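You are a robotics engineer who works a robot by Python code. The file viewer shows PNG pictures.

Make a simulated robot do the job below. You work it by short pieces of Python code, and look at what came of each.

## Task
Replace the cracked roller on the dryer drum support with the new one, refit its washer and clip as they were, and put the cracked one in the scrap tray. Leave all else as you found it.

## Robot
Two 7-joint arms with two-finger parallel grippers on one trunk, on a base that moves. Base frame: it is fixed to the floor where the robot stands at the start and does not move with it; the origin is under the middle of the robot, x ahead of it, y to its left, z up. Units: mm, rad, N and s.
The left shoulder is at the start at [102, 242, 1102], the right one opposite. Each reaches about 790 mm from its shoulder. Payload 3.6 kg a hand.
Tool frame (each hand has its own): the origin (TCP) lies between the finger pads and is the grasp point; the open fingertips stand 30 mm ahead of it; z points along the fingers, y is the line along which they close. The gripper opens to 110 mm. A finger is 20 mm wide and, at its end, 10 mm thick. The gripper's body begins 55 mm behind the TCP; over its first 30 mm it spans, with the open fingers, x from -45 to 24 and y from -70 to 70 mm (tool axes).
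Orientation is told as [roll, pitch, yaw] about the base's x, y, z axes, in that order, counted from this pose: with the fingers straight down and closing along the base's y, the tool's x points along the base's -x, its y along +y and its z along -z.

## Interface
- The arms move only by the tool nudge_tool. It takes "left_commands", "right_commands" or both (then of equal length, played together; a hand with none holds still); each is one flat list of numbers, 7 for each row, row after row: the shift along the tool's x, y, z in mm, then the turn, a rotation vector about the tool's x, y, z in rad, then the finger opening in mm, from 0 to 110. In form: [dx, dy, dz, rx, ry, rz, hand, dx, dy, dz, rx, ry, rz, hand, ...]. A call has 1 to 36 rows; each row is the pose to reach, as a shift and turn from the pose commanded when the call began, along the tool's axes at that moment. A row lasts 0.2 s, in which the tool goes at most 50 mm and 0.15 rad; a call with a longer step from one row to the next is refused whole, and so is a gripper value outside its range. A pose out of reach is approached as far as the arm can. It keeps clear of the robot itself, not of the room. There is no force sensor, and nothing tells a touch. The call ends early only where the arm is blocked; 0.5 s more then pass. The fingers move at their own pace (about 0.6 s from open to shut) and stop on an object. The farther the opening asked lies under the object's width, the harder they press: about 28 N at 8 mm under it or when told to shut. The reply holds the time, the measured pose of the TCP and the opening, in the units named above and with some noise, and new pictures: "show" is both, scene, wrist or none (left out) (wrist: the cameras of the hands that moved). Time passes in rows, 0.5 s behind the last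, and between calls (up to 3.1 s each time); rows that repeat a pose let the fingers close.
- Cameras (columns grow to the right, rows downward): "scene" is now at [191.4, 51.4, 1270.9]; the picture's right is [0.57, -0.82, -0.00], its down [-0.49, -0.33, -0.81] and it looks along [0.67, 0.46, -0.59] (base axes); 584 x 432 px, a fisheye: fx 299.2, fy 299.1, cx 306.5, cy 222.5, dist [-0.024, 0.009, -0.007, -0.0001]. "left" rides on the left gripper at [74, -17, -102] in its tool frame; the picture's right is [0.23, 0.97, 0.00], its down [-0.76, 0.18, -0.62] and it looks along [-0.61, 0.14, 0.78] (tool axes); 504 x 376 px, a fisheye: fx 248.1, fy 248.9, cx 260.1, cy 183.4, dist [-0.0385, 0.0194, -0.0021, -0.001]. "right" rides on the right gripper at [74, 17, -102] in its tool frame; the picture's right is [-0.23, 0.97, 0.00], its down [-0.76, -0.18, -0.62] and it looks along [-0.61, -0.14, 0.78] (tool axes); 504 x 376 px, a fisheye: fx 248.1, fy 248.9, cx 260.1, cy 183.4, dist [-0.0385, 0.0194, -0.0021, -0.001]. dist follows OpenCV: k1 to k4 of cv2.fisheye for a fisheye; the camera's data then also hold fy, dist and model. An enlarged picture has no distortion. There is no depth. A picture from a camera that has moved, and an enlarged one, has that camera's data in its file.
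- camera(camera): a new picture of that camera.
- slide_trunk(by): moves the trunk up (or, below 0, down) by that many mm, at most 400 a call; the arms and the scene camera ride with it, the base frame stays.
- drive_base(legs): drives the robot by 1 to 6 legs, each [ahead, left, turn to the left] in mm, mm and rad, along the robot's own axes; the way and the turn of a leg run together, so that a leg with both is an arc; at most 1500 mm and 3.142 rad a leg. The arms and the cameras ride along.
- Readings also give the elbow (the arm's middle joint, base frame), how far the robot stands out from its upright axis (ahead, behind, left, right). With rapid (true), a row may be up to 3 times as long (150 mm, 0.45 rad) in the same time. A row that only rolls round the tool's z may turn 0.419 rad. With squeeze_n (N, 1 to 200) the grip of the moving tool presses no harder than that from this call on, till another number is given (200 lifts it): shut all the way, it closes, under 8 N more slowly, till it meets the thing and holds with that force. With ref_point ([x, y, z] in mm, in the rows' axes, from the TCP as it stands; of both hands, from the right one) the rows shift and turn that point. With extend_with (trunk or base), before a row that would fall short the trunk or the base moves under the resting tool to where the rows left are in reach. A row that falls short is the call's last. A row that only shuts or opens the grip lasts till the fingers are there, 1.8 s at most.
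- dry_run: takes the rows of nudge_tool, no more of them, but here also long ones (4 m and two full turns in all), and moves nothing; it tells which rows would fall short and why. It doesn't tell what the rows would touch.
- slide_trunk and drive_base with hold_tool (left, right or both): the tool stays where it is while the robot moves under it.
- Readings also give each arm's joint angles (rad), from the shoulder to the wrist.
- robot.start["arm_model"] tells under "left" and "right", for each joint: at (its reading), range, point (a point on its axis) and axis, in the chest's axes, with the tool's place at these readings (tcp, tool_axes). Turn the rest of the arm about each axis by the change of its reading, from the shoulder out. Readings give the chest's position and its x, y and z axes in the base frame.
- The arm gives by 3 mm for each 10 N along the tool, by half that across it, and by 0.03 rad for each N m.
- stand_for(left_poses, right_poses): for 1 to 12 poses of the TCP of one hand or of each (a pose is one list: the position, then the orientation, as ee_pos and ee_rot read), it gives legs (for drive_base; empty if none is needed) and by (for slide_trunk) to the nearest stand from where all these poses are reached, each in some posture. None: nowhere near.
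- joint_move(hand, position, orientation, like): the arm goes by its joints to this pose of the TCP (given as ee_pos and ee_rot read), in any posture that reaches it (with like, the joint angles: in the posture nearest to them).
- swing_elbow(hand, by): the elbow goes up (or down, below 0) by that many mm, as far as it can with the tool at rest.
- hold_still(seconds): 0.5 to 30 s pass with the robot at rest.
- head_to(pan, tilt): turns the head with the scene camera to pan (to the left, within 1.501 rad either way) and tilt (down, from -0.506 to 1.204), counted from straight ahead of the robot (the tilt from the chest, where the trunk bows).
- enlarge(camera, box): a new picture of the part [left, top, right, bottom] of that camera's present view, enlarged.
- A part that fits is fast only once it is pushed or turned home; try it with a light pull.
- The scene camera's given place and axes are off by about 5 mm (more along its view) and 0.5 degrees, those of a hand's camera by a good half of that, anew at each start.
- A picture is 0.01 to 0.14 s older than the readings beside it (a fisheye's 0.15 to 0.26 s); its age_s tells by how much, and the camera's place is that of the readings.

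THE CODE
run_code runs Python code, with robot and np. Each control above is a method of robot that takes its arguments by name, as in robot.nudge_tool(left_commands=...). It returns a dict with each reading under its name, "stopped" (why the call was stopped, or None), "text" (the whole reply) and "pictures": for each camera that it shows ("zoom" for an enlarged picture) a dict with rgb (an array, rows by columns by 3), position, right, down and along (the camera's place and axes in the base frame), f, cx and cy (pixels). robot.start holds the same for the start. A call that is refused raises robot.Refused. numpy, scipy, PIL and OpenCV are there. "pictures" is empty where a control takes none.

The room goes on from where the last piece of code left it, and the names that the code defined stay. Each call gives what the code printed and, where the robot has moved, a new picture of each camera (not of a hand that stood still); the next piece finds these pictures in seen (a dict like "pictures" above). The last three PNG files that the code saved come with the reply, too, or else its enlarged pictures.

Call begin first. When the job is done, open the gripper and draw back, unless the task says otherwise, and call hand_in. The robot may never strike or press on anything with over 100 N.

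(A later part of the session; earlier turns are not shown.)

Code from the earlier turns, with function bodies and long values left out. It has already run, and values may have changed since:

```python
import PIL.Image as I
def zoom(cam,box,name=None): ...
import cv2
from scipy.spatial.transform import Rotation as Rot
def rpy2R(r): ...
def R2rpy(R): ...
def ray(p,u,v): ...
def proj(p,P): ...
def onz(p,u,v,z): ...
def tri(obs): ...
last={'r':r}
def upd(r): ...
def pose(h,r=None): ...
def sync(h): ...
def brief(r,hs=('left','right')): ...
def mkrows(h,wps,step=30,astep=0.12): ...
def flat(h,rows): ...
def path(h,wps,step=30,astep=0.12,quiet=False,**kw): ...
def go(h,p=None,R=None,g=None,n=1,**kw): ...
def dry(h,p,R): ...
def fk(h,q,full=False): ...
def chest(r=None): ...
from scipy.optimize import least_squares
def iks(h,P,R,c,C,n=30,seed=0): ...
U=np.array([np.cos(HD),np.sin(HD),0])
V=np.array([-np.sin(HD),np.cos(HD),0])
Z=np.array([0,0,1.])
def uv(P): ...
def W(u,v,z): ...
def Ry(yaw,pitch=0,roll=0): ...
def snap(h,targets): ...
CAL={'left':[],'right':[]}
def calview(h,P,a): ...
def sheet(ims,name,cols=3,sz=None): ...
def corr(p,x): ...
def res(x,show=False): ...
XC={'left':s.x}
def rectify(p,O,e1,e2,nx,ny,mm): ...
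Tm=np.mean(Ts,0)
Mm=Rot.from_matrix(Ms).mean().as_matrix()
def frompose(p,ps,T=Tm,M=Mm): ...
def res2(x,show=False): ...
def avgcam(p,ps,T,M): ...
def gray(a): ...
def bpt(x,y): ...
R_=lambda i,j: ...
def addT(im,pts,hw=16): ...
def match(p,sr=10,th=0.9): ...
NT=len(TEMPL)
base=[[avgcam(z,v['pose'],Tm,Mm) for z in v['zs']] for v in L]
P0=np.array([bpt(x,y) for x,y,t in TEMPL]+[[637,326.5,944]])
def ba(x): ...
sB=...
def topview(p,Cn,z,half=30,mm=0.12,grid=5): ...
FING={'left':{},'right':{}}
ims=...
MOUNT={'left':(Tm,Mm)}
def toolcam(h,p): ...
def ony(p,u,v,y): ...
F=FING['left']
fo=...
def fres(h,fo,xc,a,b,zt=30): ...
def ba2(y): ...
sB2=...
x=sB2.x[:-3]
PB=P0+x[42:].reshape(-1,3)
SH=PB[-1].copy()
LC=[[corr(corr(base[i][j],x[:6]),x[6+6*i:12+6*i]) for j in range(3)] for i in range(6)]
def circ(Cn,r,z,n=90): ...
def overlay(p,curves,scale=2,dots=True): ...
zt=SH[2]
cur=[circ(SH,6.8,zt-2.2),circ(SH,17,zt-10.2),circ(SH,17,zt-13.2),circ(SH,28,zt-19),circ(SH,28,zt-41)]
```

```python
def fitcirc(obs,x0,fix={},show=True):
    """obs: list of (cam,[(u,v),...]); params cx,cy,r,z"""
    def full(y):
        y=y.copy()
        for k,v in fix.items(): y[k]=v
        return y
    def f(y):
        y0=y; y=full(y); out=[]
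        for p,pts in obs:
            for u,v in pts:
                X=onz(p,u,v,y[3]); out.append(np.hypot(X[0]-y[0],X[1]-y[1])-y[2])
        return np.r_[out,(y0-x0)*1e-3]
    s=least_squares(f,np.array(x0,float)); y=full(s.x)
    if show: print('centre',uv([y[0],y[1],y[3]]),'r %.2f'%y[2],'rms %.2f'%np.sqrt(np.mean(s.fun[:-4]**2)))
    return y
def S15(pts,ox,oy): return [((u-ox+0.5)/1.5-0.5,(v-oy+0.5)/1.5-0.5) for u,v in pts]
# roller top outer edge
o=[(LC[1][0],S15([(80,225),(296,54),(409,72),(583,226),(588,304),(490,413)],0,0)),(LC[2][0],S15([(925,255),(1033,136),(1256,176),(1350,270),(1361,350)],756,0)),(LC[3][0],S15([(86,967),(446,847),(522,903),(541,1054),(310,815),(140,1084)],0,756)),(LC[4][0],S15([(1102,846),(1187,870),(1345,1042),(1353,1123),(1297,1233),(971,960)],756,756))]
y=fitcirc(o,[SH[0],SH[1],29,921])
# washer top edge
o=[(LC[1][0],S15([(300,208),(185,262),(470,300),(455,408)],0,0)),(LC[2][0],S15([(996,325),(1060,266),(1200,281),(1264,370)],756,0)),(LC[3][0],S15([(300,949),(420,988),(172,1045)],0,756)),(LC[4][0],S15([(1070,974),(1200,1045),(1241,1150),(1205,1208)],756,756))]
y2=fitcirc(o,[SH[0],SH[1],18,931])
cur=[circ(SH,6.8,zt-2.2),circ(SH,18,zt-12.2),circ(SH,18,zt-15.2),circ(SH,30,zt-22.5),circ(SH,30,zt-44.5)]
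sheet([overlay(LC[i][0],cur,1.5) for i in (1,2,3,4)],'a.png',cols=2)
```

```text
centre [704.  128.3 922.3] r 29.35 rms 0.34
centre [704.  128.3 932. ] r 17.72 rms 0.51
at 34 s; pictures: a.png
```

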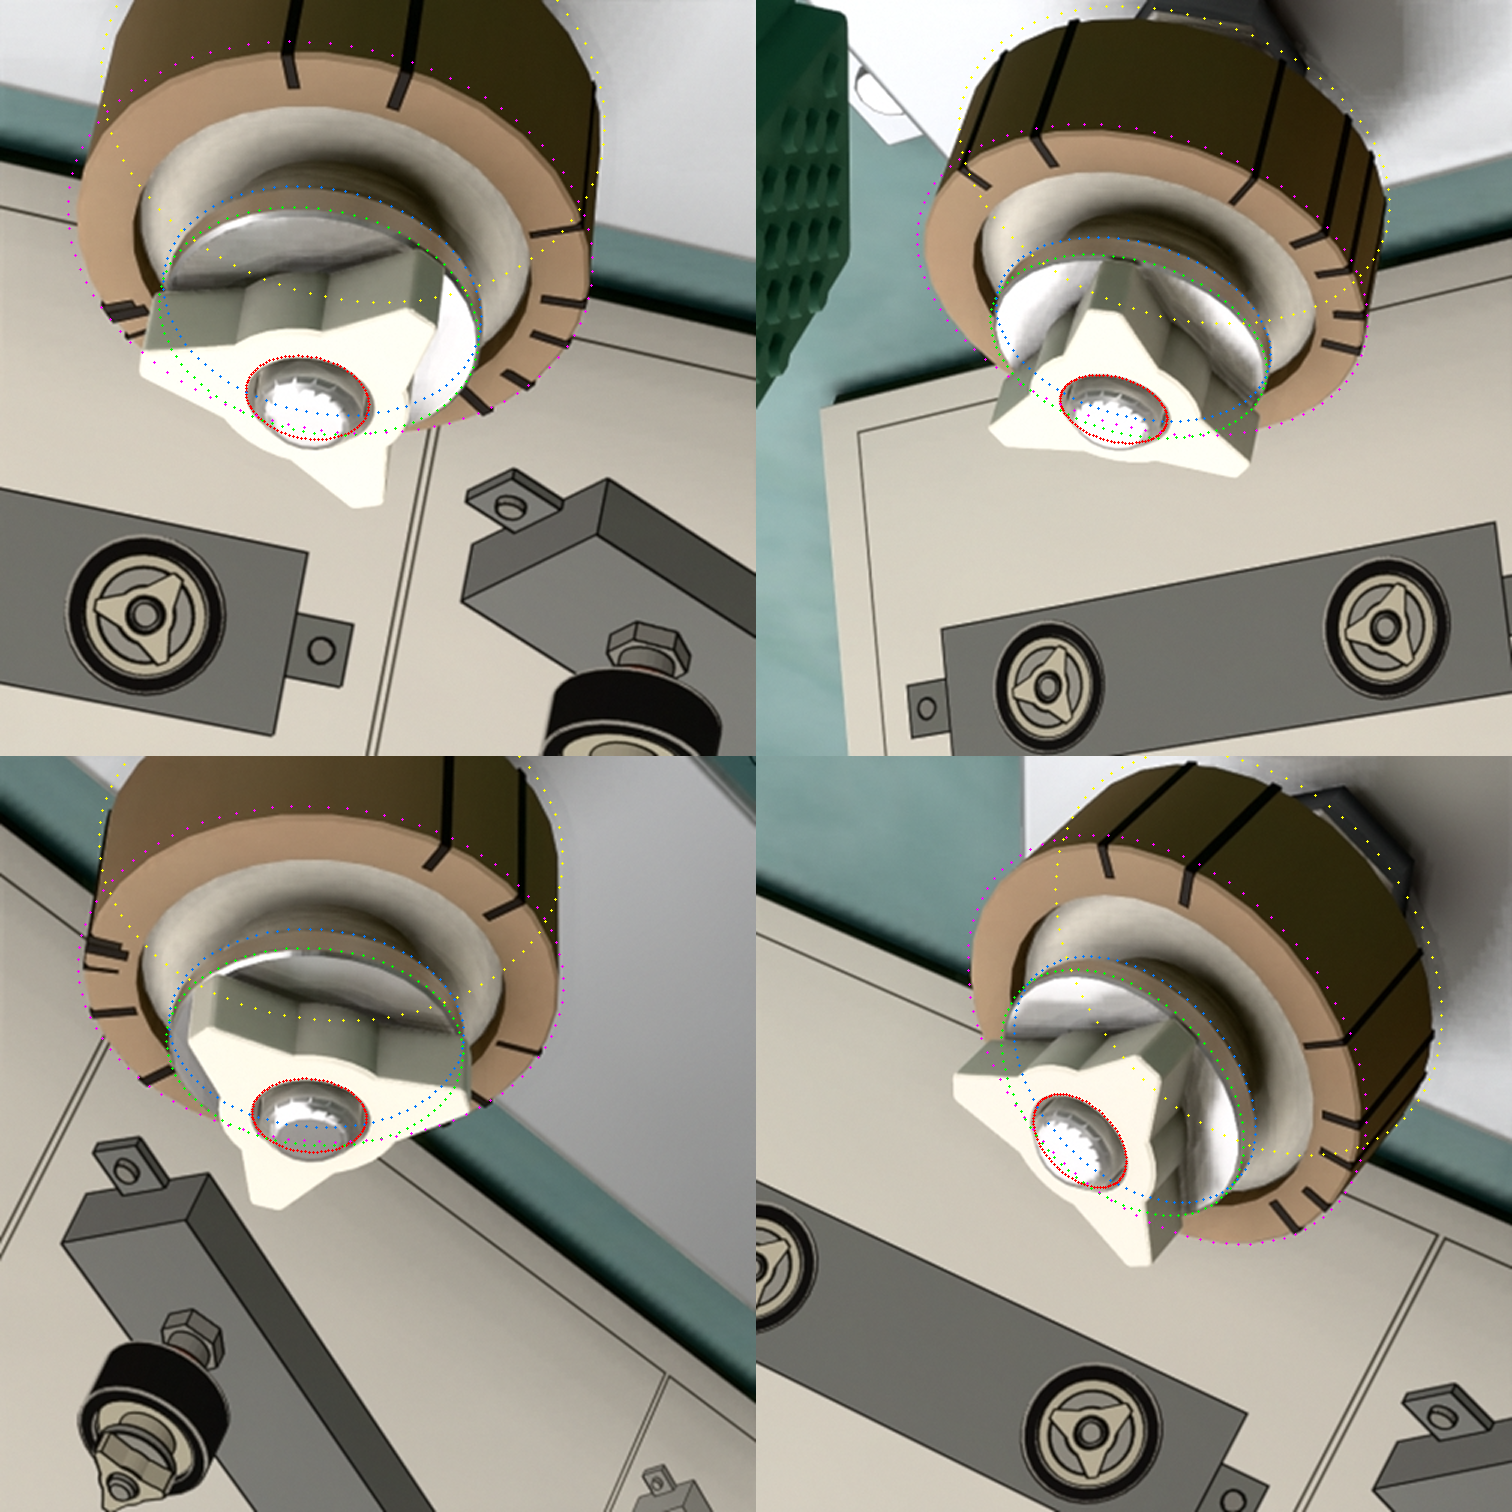

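```python
go('left',W(600,340,1050),Ry(0),g=60)
posesR=[(W(630,100,1030),(0.1,-0.2,0)),(W(640,130,1030),(0,-0.5,0)),(W(650,20,1030),(0.7,-0.3,0)),(W(640,150,1030),(-0.3,-0.3,0)),(W(630,60,1040),(0.1,-0.3,0.45)),(W(620,100,1040),(0.0,-0.3,-0.3))]
print(dry('right',W(620,-100,1040),Ry(0.3)))
go('right',W(620,-100,1040),Ry(0.3))
print(last['r']['right_joint angles'])
for P,a in posesR: print(dry('right',P,Ry(*a)))
```

```text
left [474.7, 498.1, 1048.9] [-0.004, -0.005, 0.293] w 59.9 err [-1.  -1.2 -1.1]
every row is in reach
right [621.5, 85.0, 1039.4] [-0.003, -0.002, 0.591] w 110.0 err [-0.9  1.  -0.6]
[2.428, 0.881, -1.895, 2.082, 2.587, -1.868, 1.424]
every row is in reach
every row is in reach
every row is in reach
every row is in reach
every row is in reach
every row is in reach
at 38 s; pictures: scene, right, left
```

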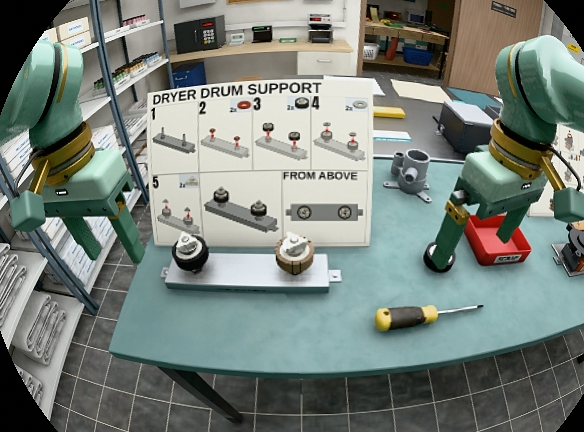

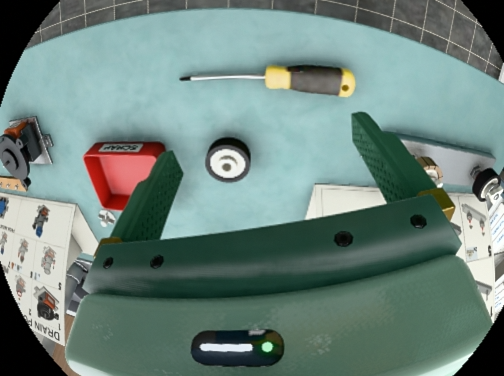

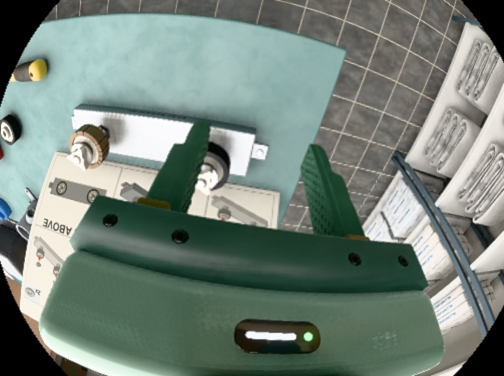

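```python
go('left',W(600,400,1050))
NRv=[]
full,zs=snap('right',[(W(725,-130,880),42)]); NRv.append((pose('right'),zs[0]))
ims=[]
for g in (60,110):
    r=go('right',g=g,n=4); w=r['right_grip_width']
    if g==110: zs=[zoom('right',[120,135,204,219]),zoom('right',[315,95,399,179])]
    else: zs=[zoom('right',[165,125,249,209]),zoom('right',[275,95,359,179])]
    FING['right'][g]=(w,pose('right'),zs); ims+=[z['rgb'] for z in zs]
for P,a in posesR: calview('right',P,a)
sheet(ims,'a.png',cols=2)
sheet([v['zs'][0]['rgb'] for v in CAL['right']],'b.png')
```

```text
left [458.4, 556.8, 1049.8] [-0.002, -0.004, 0.293] w 59.9 err [ 0.1  0.1 -0.2]
right [622.0, 85.1, 1039.3] [-0.001, -0.002, 0.591] w 60.2 err [-0.4  1.1 -0.7]
right [622.5, 84.8, 1039.4] [-0.002, -0.001, 0.595] w 109.9 err [ 0.1  0.8 -0.6]
right [572.5, 278.7, 1028.7] [-0.008, -0.198, 0.399] w 109.9 err [-1.5  0.4 -1.3]
right [574.9, 311.5, 1028.4] [-0.002, -0.499, 0.295] w 109.9 err [ 0.   1.6 -1.6]
right [616.2, 208.5, 1028.7] [-0.002, -0.307, 0.995] w 109.9 err [-0.1  1.  -1.3]
right [570.0, 329.9, 1029.4] [0.001, -0.3, -0.007] w 109.9 err [ 0.9  0.9 -0.6]
right [586.4, 242.2, 1039.4] [0.449, -0.306, 0.397] w 109.9 err [ 0.8  2.2 -0.6]
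right [562.8, 276.0, 1038.6] [-0.303, -0.306, 0.293] w 109.9 err [-1.6  0.6 -1.4]
at 55 s; pictures: scene, right, left, a.png, b.png
```

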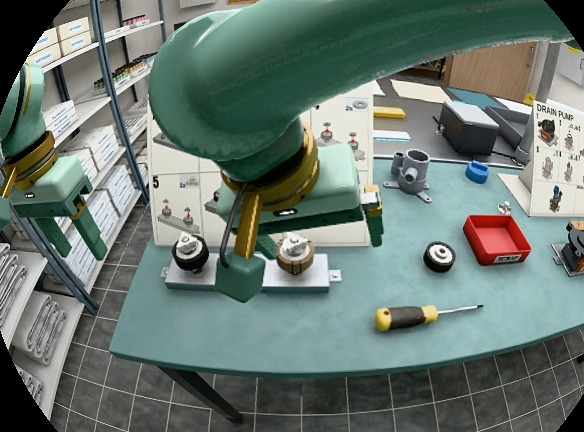

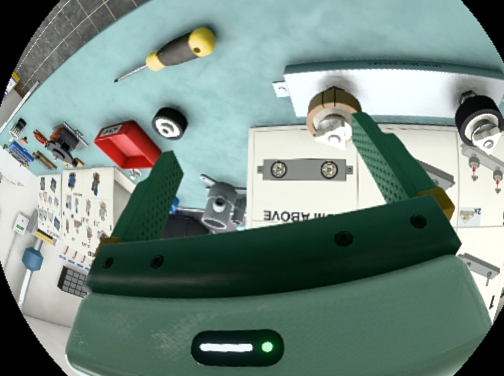

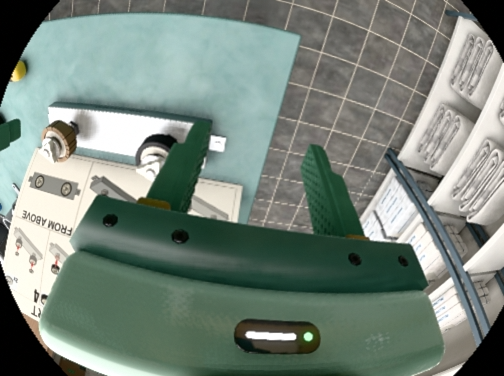

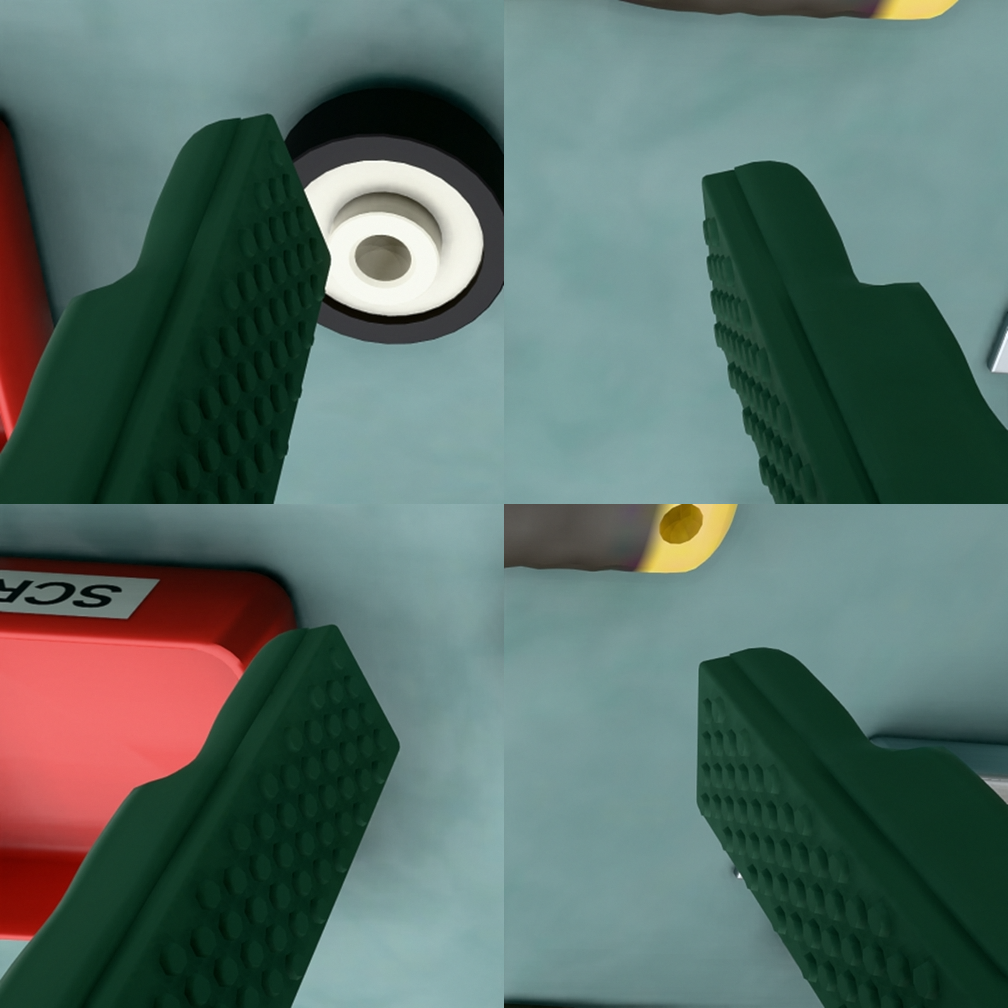

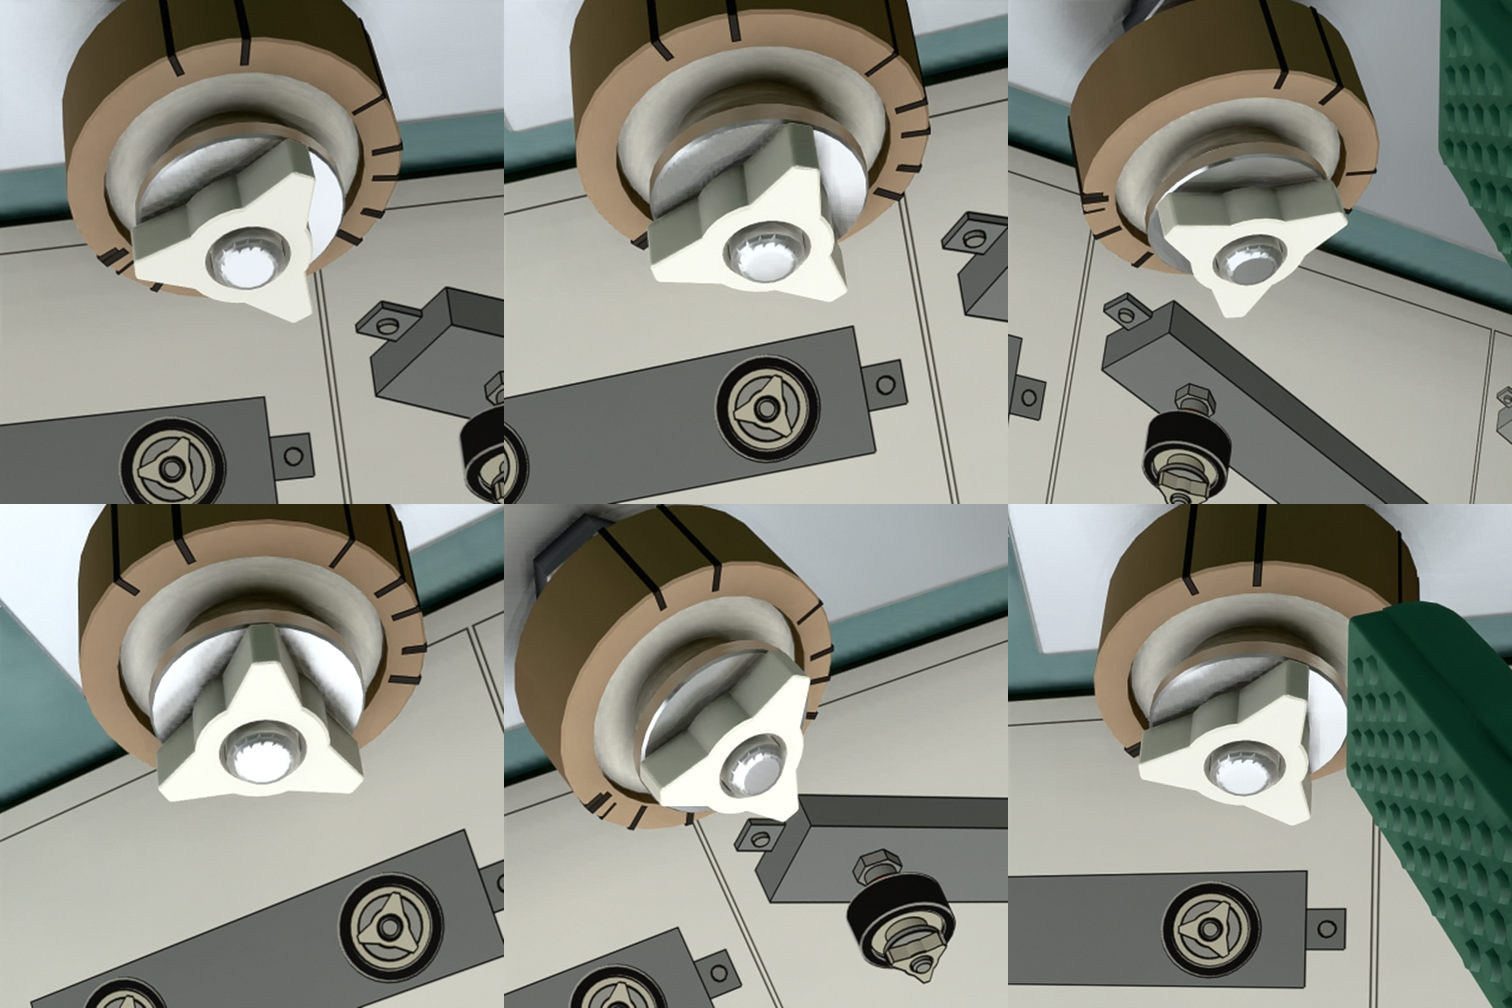

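```python
Rr=CAL['right']
Ts=[];Ms=[]
for v in Rr:
    P,R=v['pose']; f=v['full']; Ts.append(R.T@(f['position']-P)); Ms.append(R.T@np.array([f['right'],f['down'],f['along']]).T)
MOUNT['right']=(np.mean(Ts,0),Rot.from_matrix(Ms).mean().as_matrix()); print(MOUNT)
baseR=[[avgcam(z,v['pose'],*MOUNT['right']) for z in v['zs']] for v in Rr]
shR=[(0,0,248,266),(1,0,263,264),(2,0,246,265),(3,0,262,262),(4,0,253,269),(5,0,237,272)]
def f0(xc): return np.r_[np.concatenate([(proj(corr(baseR[i][j],xc),SH)-[u,v])/3 for i,j,u,v in shR]),xc[:3]/2,xc[3:]/.004]
x0=least_squares(f0,np.zeros(6),x_scale=[1,1,1,.003,.003,.003]).x; print(x0)
OBSR=[]
for i in range(6):
    for j in range(3):
        m=match(corr(baseR[i][j],x0),th=0.85,sr=12); OBSR+=[(i,j,k,*q) for k,q in m.items()]
OBSR+=[(i,j,NT,u,v) for i,j,u,v in shR]; print(len(OBSR))
foR=[(60,0,-1,'n',271,114),(60,0,-1,'f',331,258),(60,1,1,'n',197,176),(110,0,-1,'n',336,121),(110,0,-1,'f',401,241),(110,1,1,'n',194,159),(110,1,1,'f',193,303)]
def baR(y,P):
    xc=y[:6]; dv=y[6:42].reshape(6,6); out=[]; cams={}
    for i,j,k,u,v in OBSR:
        if (i,j) not in cams: cams[i,j]=corr(corr(baseR[i][j],xc),dv[i])
        out+=list((proj(cams[i,j],P[k])-[u,v])/(0.4 if k<NT else 1.5))
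    return np.r_[out,xc[:3]/2,xc[3:]/0.004,(dv[:,:3]/0.4).ravel(),(dv[:,3:]/0.0012).ravel()]
nL=len(sB2.x)
def ball(z):
    y=z[:nL]; yr=z[nL:]; P=P0+y[42:-3].reshape(-1,3)
    return np.r_[ba2(y),baR(yr,P),fres('right',foR,yr[:6],y[-3],y[-2],y[-1])]
sA=least_squares(ball,np.r_[sB2.x,x0,np.zeros(36)],x_scale=np.r_[np.tile([1,1,1,.003,.003,.003],7),np.ones(3*(NT+1)+3),np.tile([1,1,1,.003,.003,.003],7)],loss='soft_l1',max_nfev=15)
z=sA.x; print(sA.cost,z[nL-3:nL]); print(z[:42].reshape(7,6)*[1,1,1,1e3,1e3,1e3]); print(z[nL:].reshape(7,6)*[1,1,1,1e3,1e3,1e3]); print(sA.fun[-14:])
PB=P0+z[42:nL-3].reshape(-1,3); SH=PB[-1].copy(); print(uv(SH))
XC['left']=z[:6].copy(); XC['right']=z[nL:nL+6].copy()
```

```text
{'left': (array([  73.977,  -18.011, -103.341]), array([[ 0.228, -0.762, -0.606],
       [ 0.974,  0.178,  0.143],
       [-0.001, -0.623,  0.783]])), 'right': (array([  73.279,   16.639, -103.007]), array([[-0.226, -0.762, -0.607],
       [ 0.974, -0.178, -0.141],
       [-0.001, -0.623,  0.782]]))}
[-1.277 -0.229  0.925  0.001 -0.002  0.003]
124
96.47259926996678 [ 9.716  1.048 29.8  ]
[[ 2.227 -0.727 -0.916 -1.309 -2.75   0.255]
 [ 0.119 -0.084 -0.026  0.641 -0.229  0.269]
 [-0.339  0.302  0.002 -0.231 -0.241  0.576]
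 [ 0.214  0.578 -0.048 -0.557 -0.015  0.184]
 [ 0.004  0.021  0.289 -0.606 -0.102  0.627]
 [ 0.277  0.189 -0.409 -0.55   0.641 -0.465]
 [ 0.197 -0.179 -0.367  0.396  0.177 -0.404]]
[[-0.311 -0.946  2.83  -3.172 -2.305 -1.577]
 [-0.057 -0.079 -0.019  0.435 -0.424 -0.28 ]
 [-0.361  0.015  0.141 -0.715 -0.302  0.015]
 [ 0.078 -0.041  0.075  0.333  0.535  0.007]
 [-0.46  -0.153  0.078 -0.16  -0.366 -0.299]
 [-0.259 -0.586 -0.066  1.258 -0.807 -0.571]
 [ 0.199  0.737  0.78  -1.427  0.543  0.635]]
[ 0.299 -0.238  0.243  0.387  0.548  1.087 -0.727 -0.589 -0.701  0.325  0.873  0.128 -0.062 -0.992]
[703.9 128.  944.4]
at 55 s; pictures: none, as the robot has not moved
```

```python
def cam(h,p,ps=None): return corr(avgcam(p,ps or pose(h),*MOUNT[h]),XC[h])
def obs_pose(h,target,yaw,pitch,dist,dz):
    R=Ry(yaw,pitch); d=np.cos(yaw)*U+np.sin(yaw)*V
    campos=np.array(target)-d*dist+dz*Z
    return campos-R@MOUNT[h][0],R
c,C=chest()
for yaw,pitch in[(0.9,-0.9),(1.1,-0.9),(0.7,-0.9)]:
    P,R=obs_pose('right',SH,yaw,pitch,270,8); print(yaw,uv(P),uv(P+R@[0,0,30]),uv(P+R@[0,0,-190])); iks('right',P,R,c,C,n=10)
P,R=obs_pose('right',SH,0.9,-0.9,270,8)
print(robot.dry_run(right_commands=flat('right',[(W(600,20,1040),Ry(0.6,-0.5),110),(P,R,110)]))['text'])
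```

```text
0.9 [627.6   5.  945.7] [642.2  23.4 927.1] [ 535.  -111.6 1063.8]
right [-0.748  2.243  0.71   2.483  0.572 -0.553  1.524] margin 0.03 elbow [ 557. -204. 1205.]
right [ 0.614  0.597 -0.381  2.483 -2.769  1.757  2.736] margin 0.03 elbow [ 480. -158.  872.]
right [-0.857  2.176  0.841  2.483 -2.729  0.608 -2.097] margin 0.03 elbow [ 557. -217. 1180.]
right [ 1.786  1.092 -1.743  2.483 -2.541  0.84  -2.56 ] margin 0.03 elbow [ 550. -239. 1099.]
right [ 0.963  0.96  -0.83   2.483  1.297 -1.276  0.783] margin 0.03 elbow [ 523. -226.  974.]
1.1 [653.5  -7.7 945.7] [664.2  13.2 927.1] [ 586.  -140.3 1063.8]
right [-0.703  2.231  0.643  2.295  1.172 -0.177  0.583] margin 0.22 elbow [ 551. -209. 1210.]
right [ 0.715  0.72  -0.407  2.294 -2.381  1.559  2.56 ] margin 0.22 elbow [ 501. -184.  905.]
right [ 2.16   1.056 -2.15   2.295 -1.922  0.427 -3.002] margin 0.0 elbow [ 549. -235. 1153.]
right [-0.653  2.277  0.574  2.295 -2.262  0.119 -2.39 ] margin 0.22 elbow [ 551. -200. 1224.]
right [ 0.88   0.914 -0.65   2.295  1.631 -1.273  0.313] margin 0.22 elbow [ 517. -220.  958.]
0.7 [604.6  22.6 945.7] [622.6  37.8 927.1] [ 490.8  -73.2 1063.8]
every row is in reach
at 55 s; pictures: scene
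```

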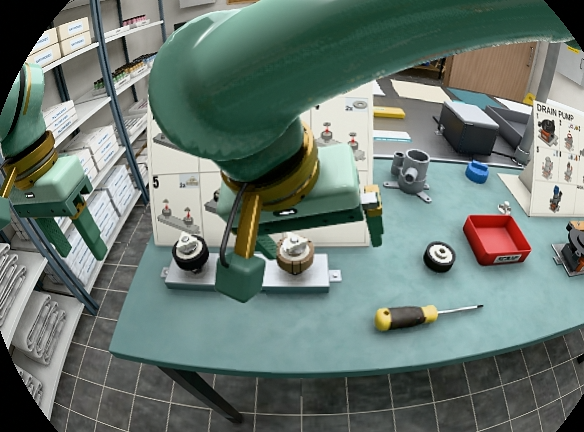

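```python
OBSP=obs_pose('right',SH,0.98,-0.85,262,10); print(uv(OBSP[0]))
r=path('right',[dict(p=W(630,10,1030),R=Ry(0.8,-0.5)),dict(p=OBSP[0]+50*Z,R=OBSP[1]),dict(p=OBSP[0],step=20)])
print(r['right_joint angles'],r['right_elbow'])
r=upd(robot.hold_still(seconds=0.5))
full,zs=snap('right',[(SH-25*Z,42)]); REF=cam('right',zs[0])
zt=SH[2]
def stack(): return [circ(SH,3.7,zt),circ(SH,6.8,zt-2.2),circ(SH,17.6,zt-12.1),circ(SH,17.6,zt-15.1),circ(SH,29,zt-21.7),circ(SH,29,zt-43.7)]
I.fromarray(np.hstack([overlay(REF,[],1.5),overlay(REF,stack(),1.5)])).save('a.png')
```

```text
[641.8   5.5 941.4]
right [612.2, 191.4, 941.3] [0.001, -0.849, 1.276] w 109.9 err [-0.5  0.1 -0.1]
[1.742, 1.07, -1.662, 2.386, 1.276, -0.829, 0.747] [554.4, -233.1, 1089.9]
at 59 s; pictures: scene, right, a.png
```

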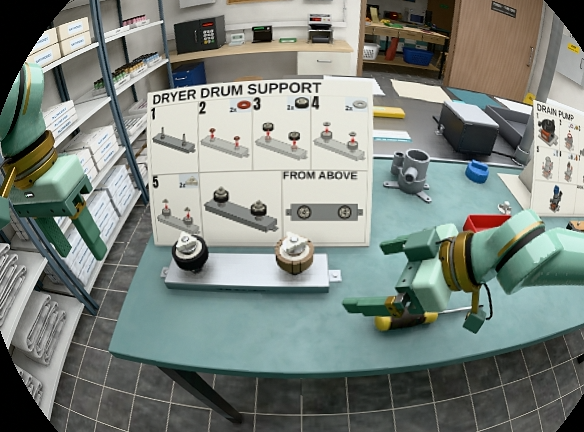

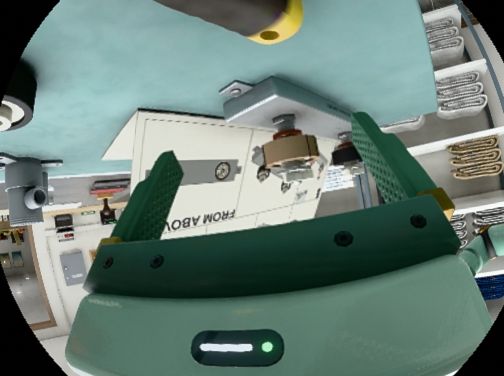

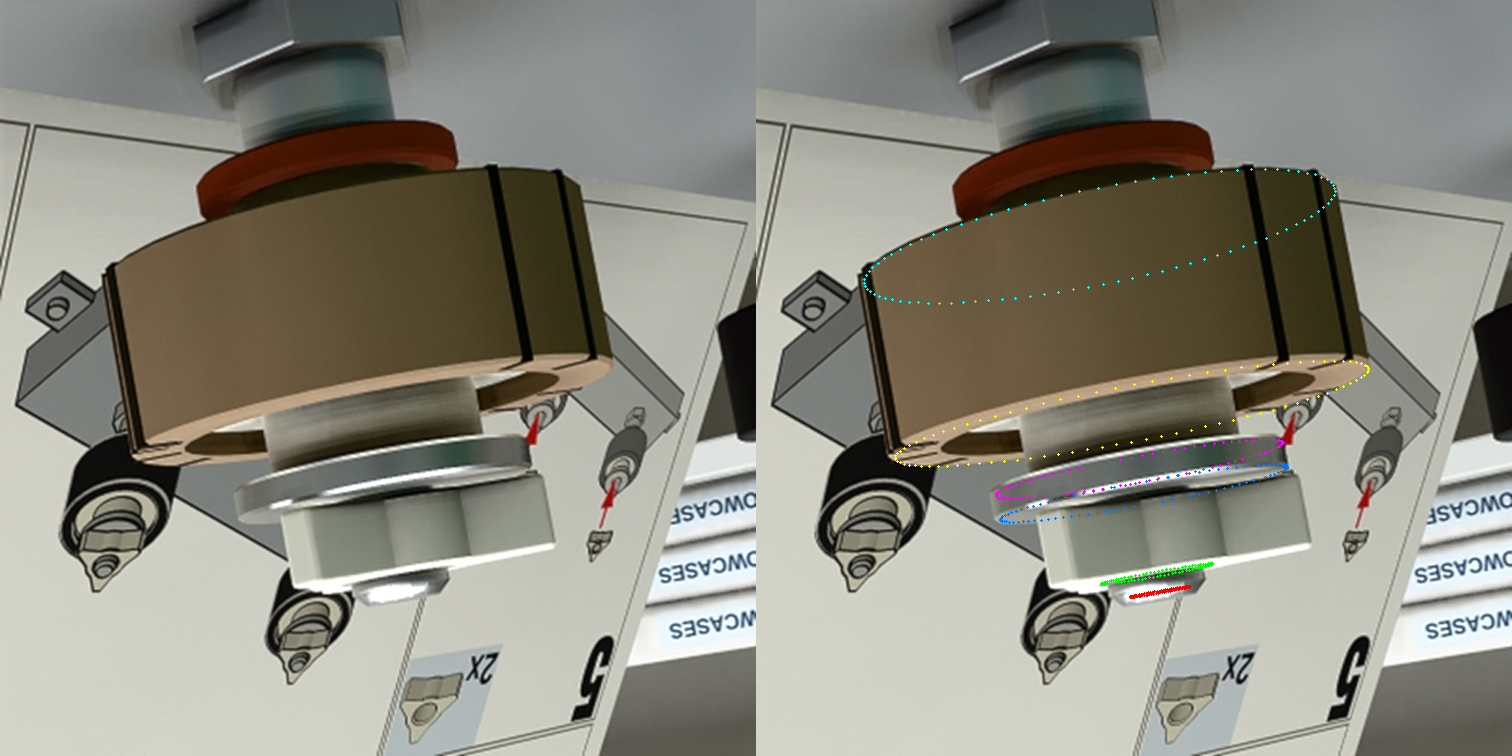

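```python
def sideview(p,Cn,zc,half=35,mm=0.1,grid=5,halfz=None):
    halfz=halfz or half
    d=np.array(Cn)-p['position']; d[2]=0; d/=np.linalg.norm(d); e=np.cross(d,Z)
    n=int(2*half/mm); m=int(2*halfz/mm); c_=np.array([Cn[0],Cn[1],zc])
    im=rectify(p,c_-half*e+halfz*Z,e,-Z,n,m,mm).copy()
    if grid:
        for l in np.arange(np.ceil((zc-halfz)/grid)*grid,zc+halfz,grid):
            yy=int(round((zc+halfz-l)/mm)); cv2.putText(im,str(int(l)),(2,yy+4),0,0.4,(255,0,0),1)
            for k in np.arange(-half+grid,half+.1,grid):
                cv2.circle(im,(int(round((k+half)/mm)),yy),2,(255,0,0) if k else (0,0,255),-1)
    return im
def look(h,P,hs=42):
    full,zs=snap(h,[(P,hs)]); return cam(h,zs[0])
def fingers(h,w=None,ps=None):
    P,R=ps or pose(h); w=last['r'][h+'_grip_width'] if w is None else w; out=[]
    for s in(-1,1):
        out.append(np.array([P+R@[x,s*(w/2+1),30] for x in np.linspace(-9.7,9.7,20)]))
    return out
I.fromarray(sideview(REF,SH,920)).save('c.png')
GC=SH-3.85*V; GC[2]=zt-12.1+2.2+30
path('left',[dict(p=W(660,200,1030),g=46),dict(p=GC+45*Z),dict(p=GC+16*Z,step=10)])
r=upd(robot.hold_still(seconds=0.5)); brief(r,('left',))
pl=look('left',SH); pr=look('right',SH)
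I.fromarray(np.hstack([overlay(pl,stack()[:3]+fingers('left'),1.4)[:700,:700],sideview(pr,SH,945)])).save('a.png')
I.fromarray(topview(pl,SH,zt-2.2)).save('b.png')
```

```text
left [636.5, 322.6, 980.6] [0.0, -0.004, 0.293] w 46.1 err [-1.2 -0.2  0.1]
left [636.6, 322.7, 980.7] [0.0, -0.004, 0.293] w 46.1 err [-1.1 -0.1  0.2]
at 64 s; pictures: scene, left, c.png, a.png, b.png
```

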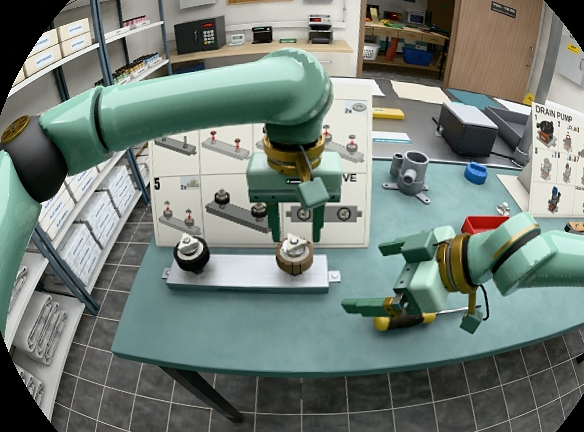

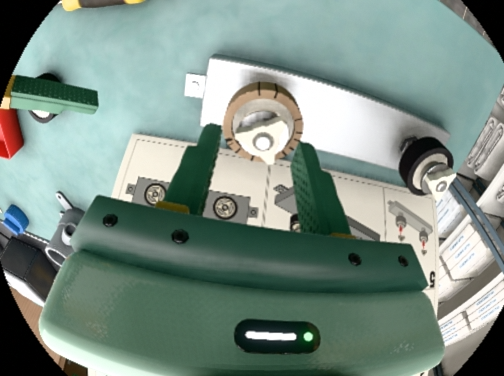

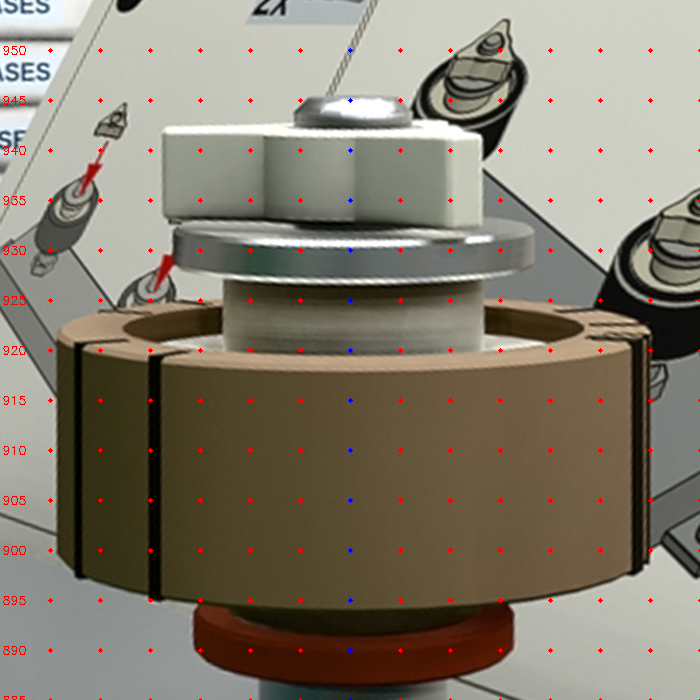

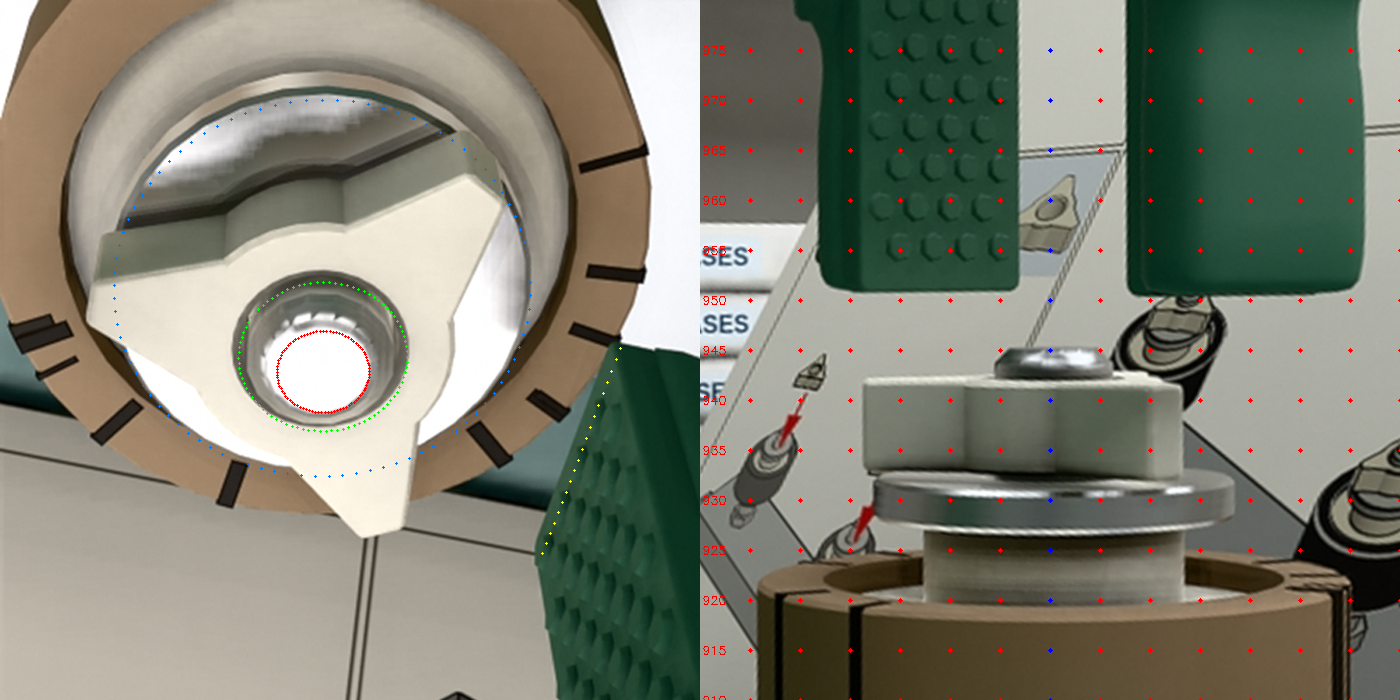

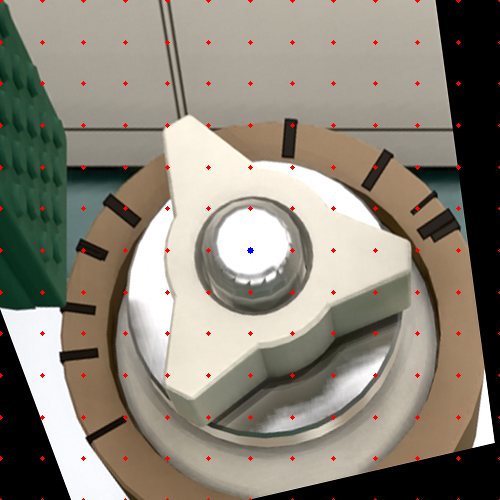

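```python
def both(zc=945,P=None,name='a.png',curves=None):
    P=SH if P is None else P
    pl=look('left',P); pr=look('right',P)
    I.fromarray(np.hstack([cv2.resize(overlay(pl,curves or [],2),(700,700),interpolation=cv2.INTER_AREA),sideview(pr,SH,zc)])).save(name)
    return pl,pr
go('left',GC,step=5)
r=upd(robot.hold_still(seconds=0.5)); brief(r,('left',))
both(name='a.png')
go('left',g=34,n=2)
r=go('left',g=15,n=4)
pl,pr=both(name='b.png')
```

```text
left [638.0, 322.0, 963.3] [0.0, -0.004, 0.293] w 46.1 err [ 0.3 -0.8 -1.2]
left [638.0, 322.0, 963.6] [0.0, -0.004, 0.293] w 46.1 err [ 0.3 -0.8 -0.9]
left [638.4, 321.9, 963.5] [0.0, -0.004, 0.293] w 33.8 err [ 0.7 -0.9 -1. ]
left [638.1, 322.3, 963.5] [0.0, -0.002, 0.293] w 29.0 err [ 0.4 -0.5 -1. ]
at 67 s; pictures: scene, left, a.png, b.png
```

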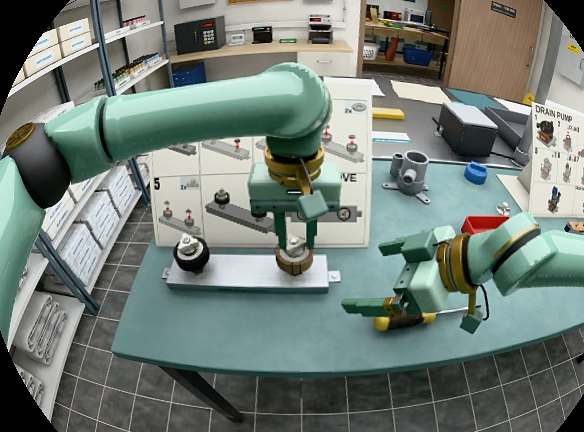

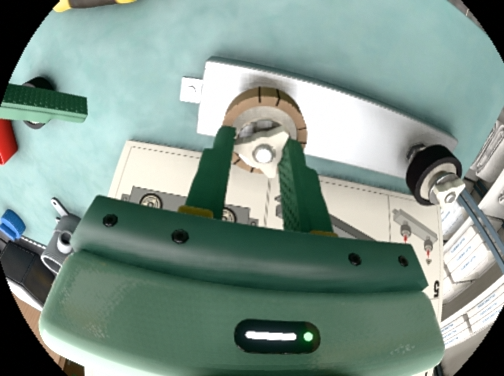

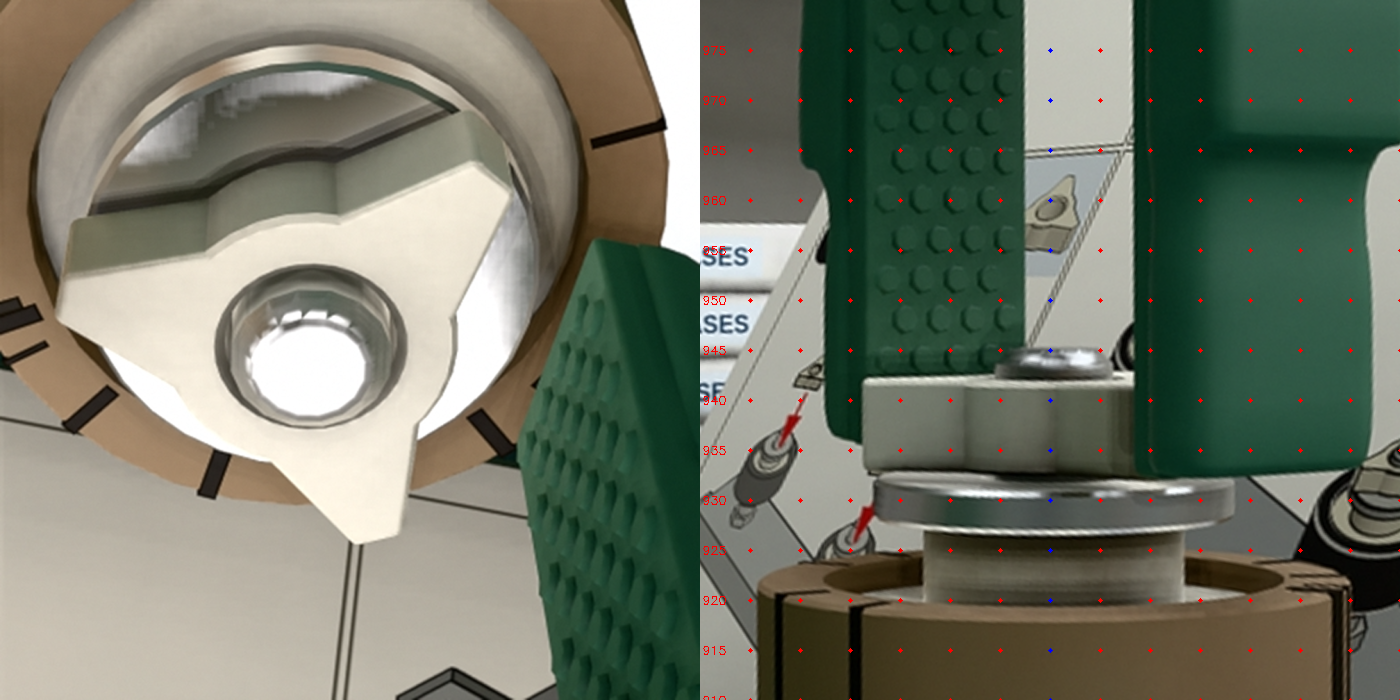

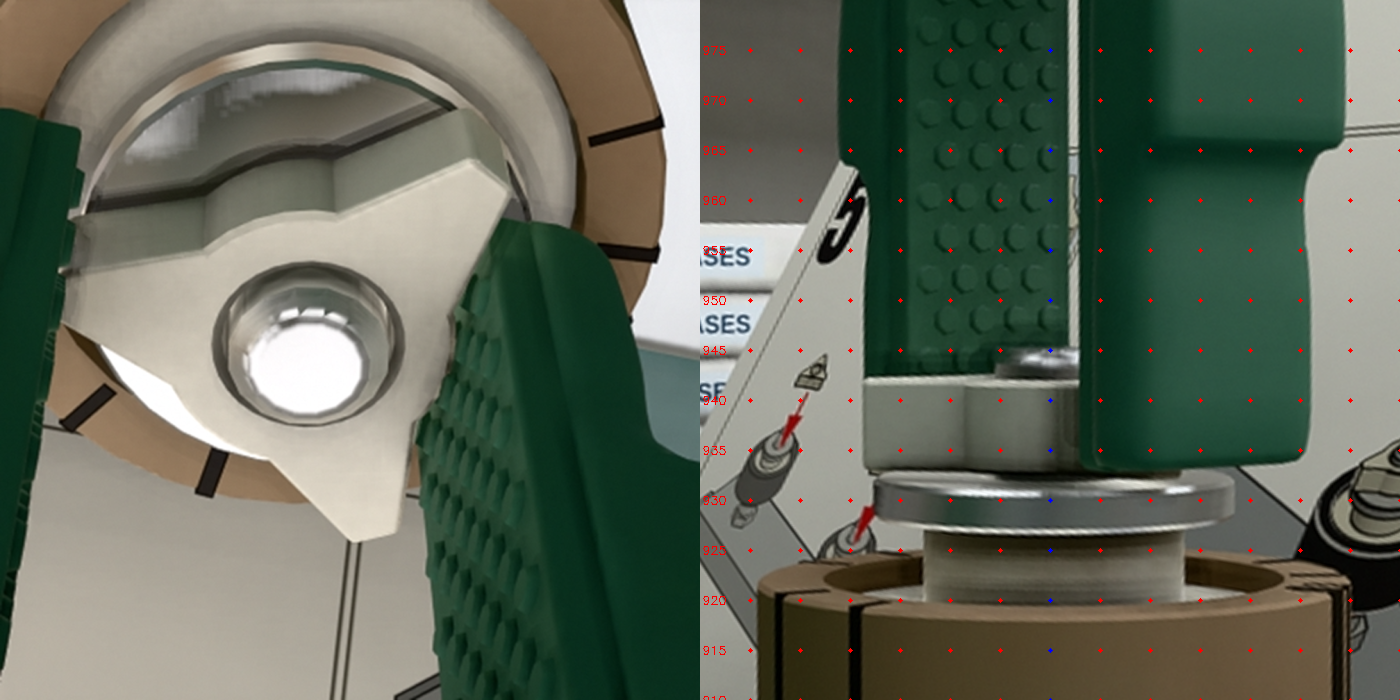

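```python
CLIP_IN=toolcam('left',pl); CLIP_POSE=pose('left')
r=go('left',GC+5*Z,step=1)
pl,pr=both(name='a.png')
```

```text
left [638.6, 322.9, 969.7] [0.0, -0.002, 0.293] w 29.0 err [0.9 0.1 0.2]
at 69 s; pictures: scene, left, a.png
```

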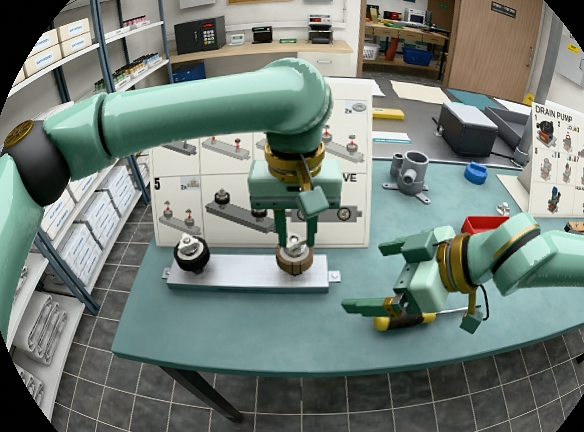

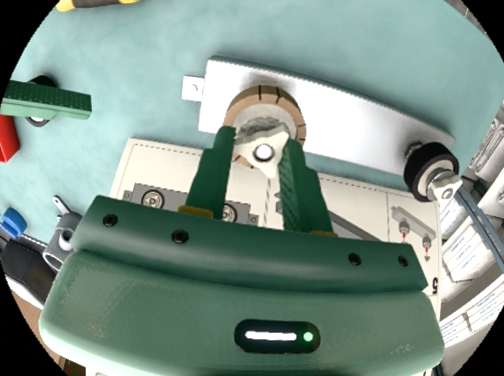

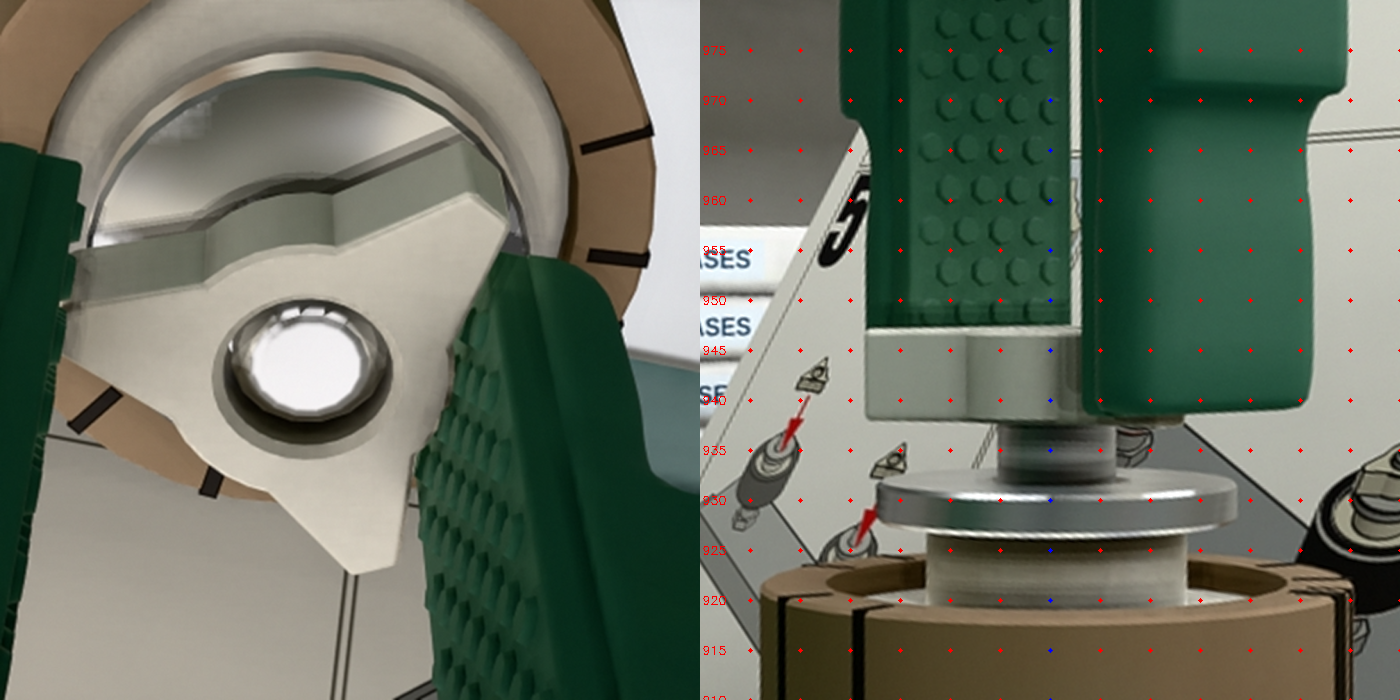

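```python
r=path('left',[dict(p=GC+16*Z,step=2),dict(p=GC+40*Z,step=10),dict(p=W(610,190,1000),step=25)])
r=upd(robot.hold_still(seconds=0.5))
T0=W(680,75,858)
pl=look('left',T0); pr=look('right',T0)
I.fromarray(np.hstack([overlay(pl,[],1.5),overlay(pr,[],1.5)])).save('a.png')
I.fromarray(sideview(look('right',SH),SH,935)).save('b.png')
```

```text
left [529.4, 358.1, 999.4] [0.0, -0.002, 0.293] w 29.0 err [ 0.6 -0.5 -0.6]
at 73 s; pictures: scene, left, a.png, b.png
```

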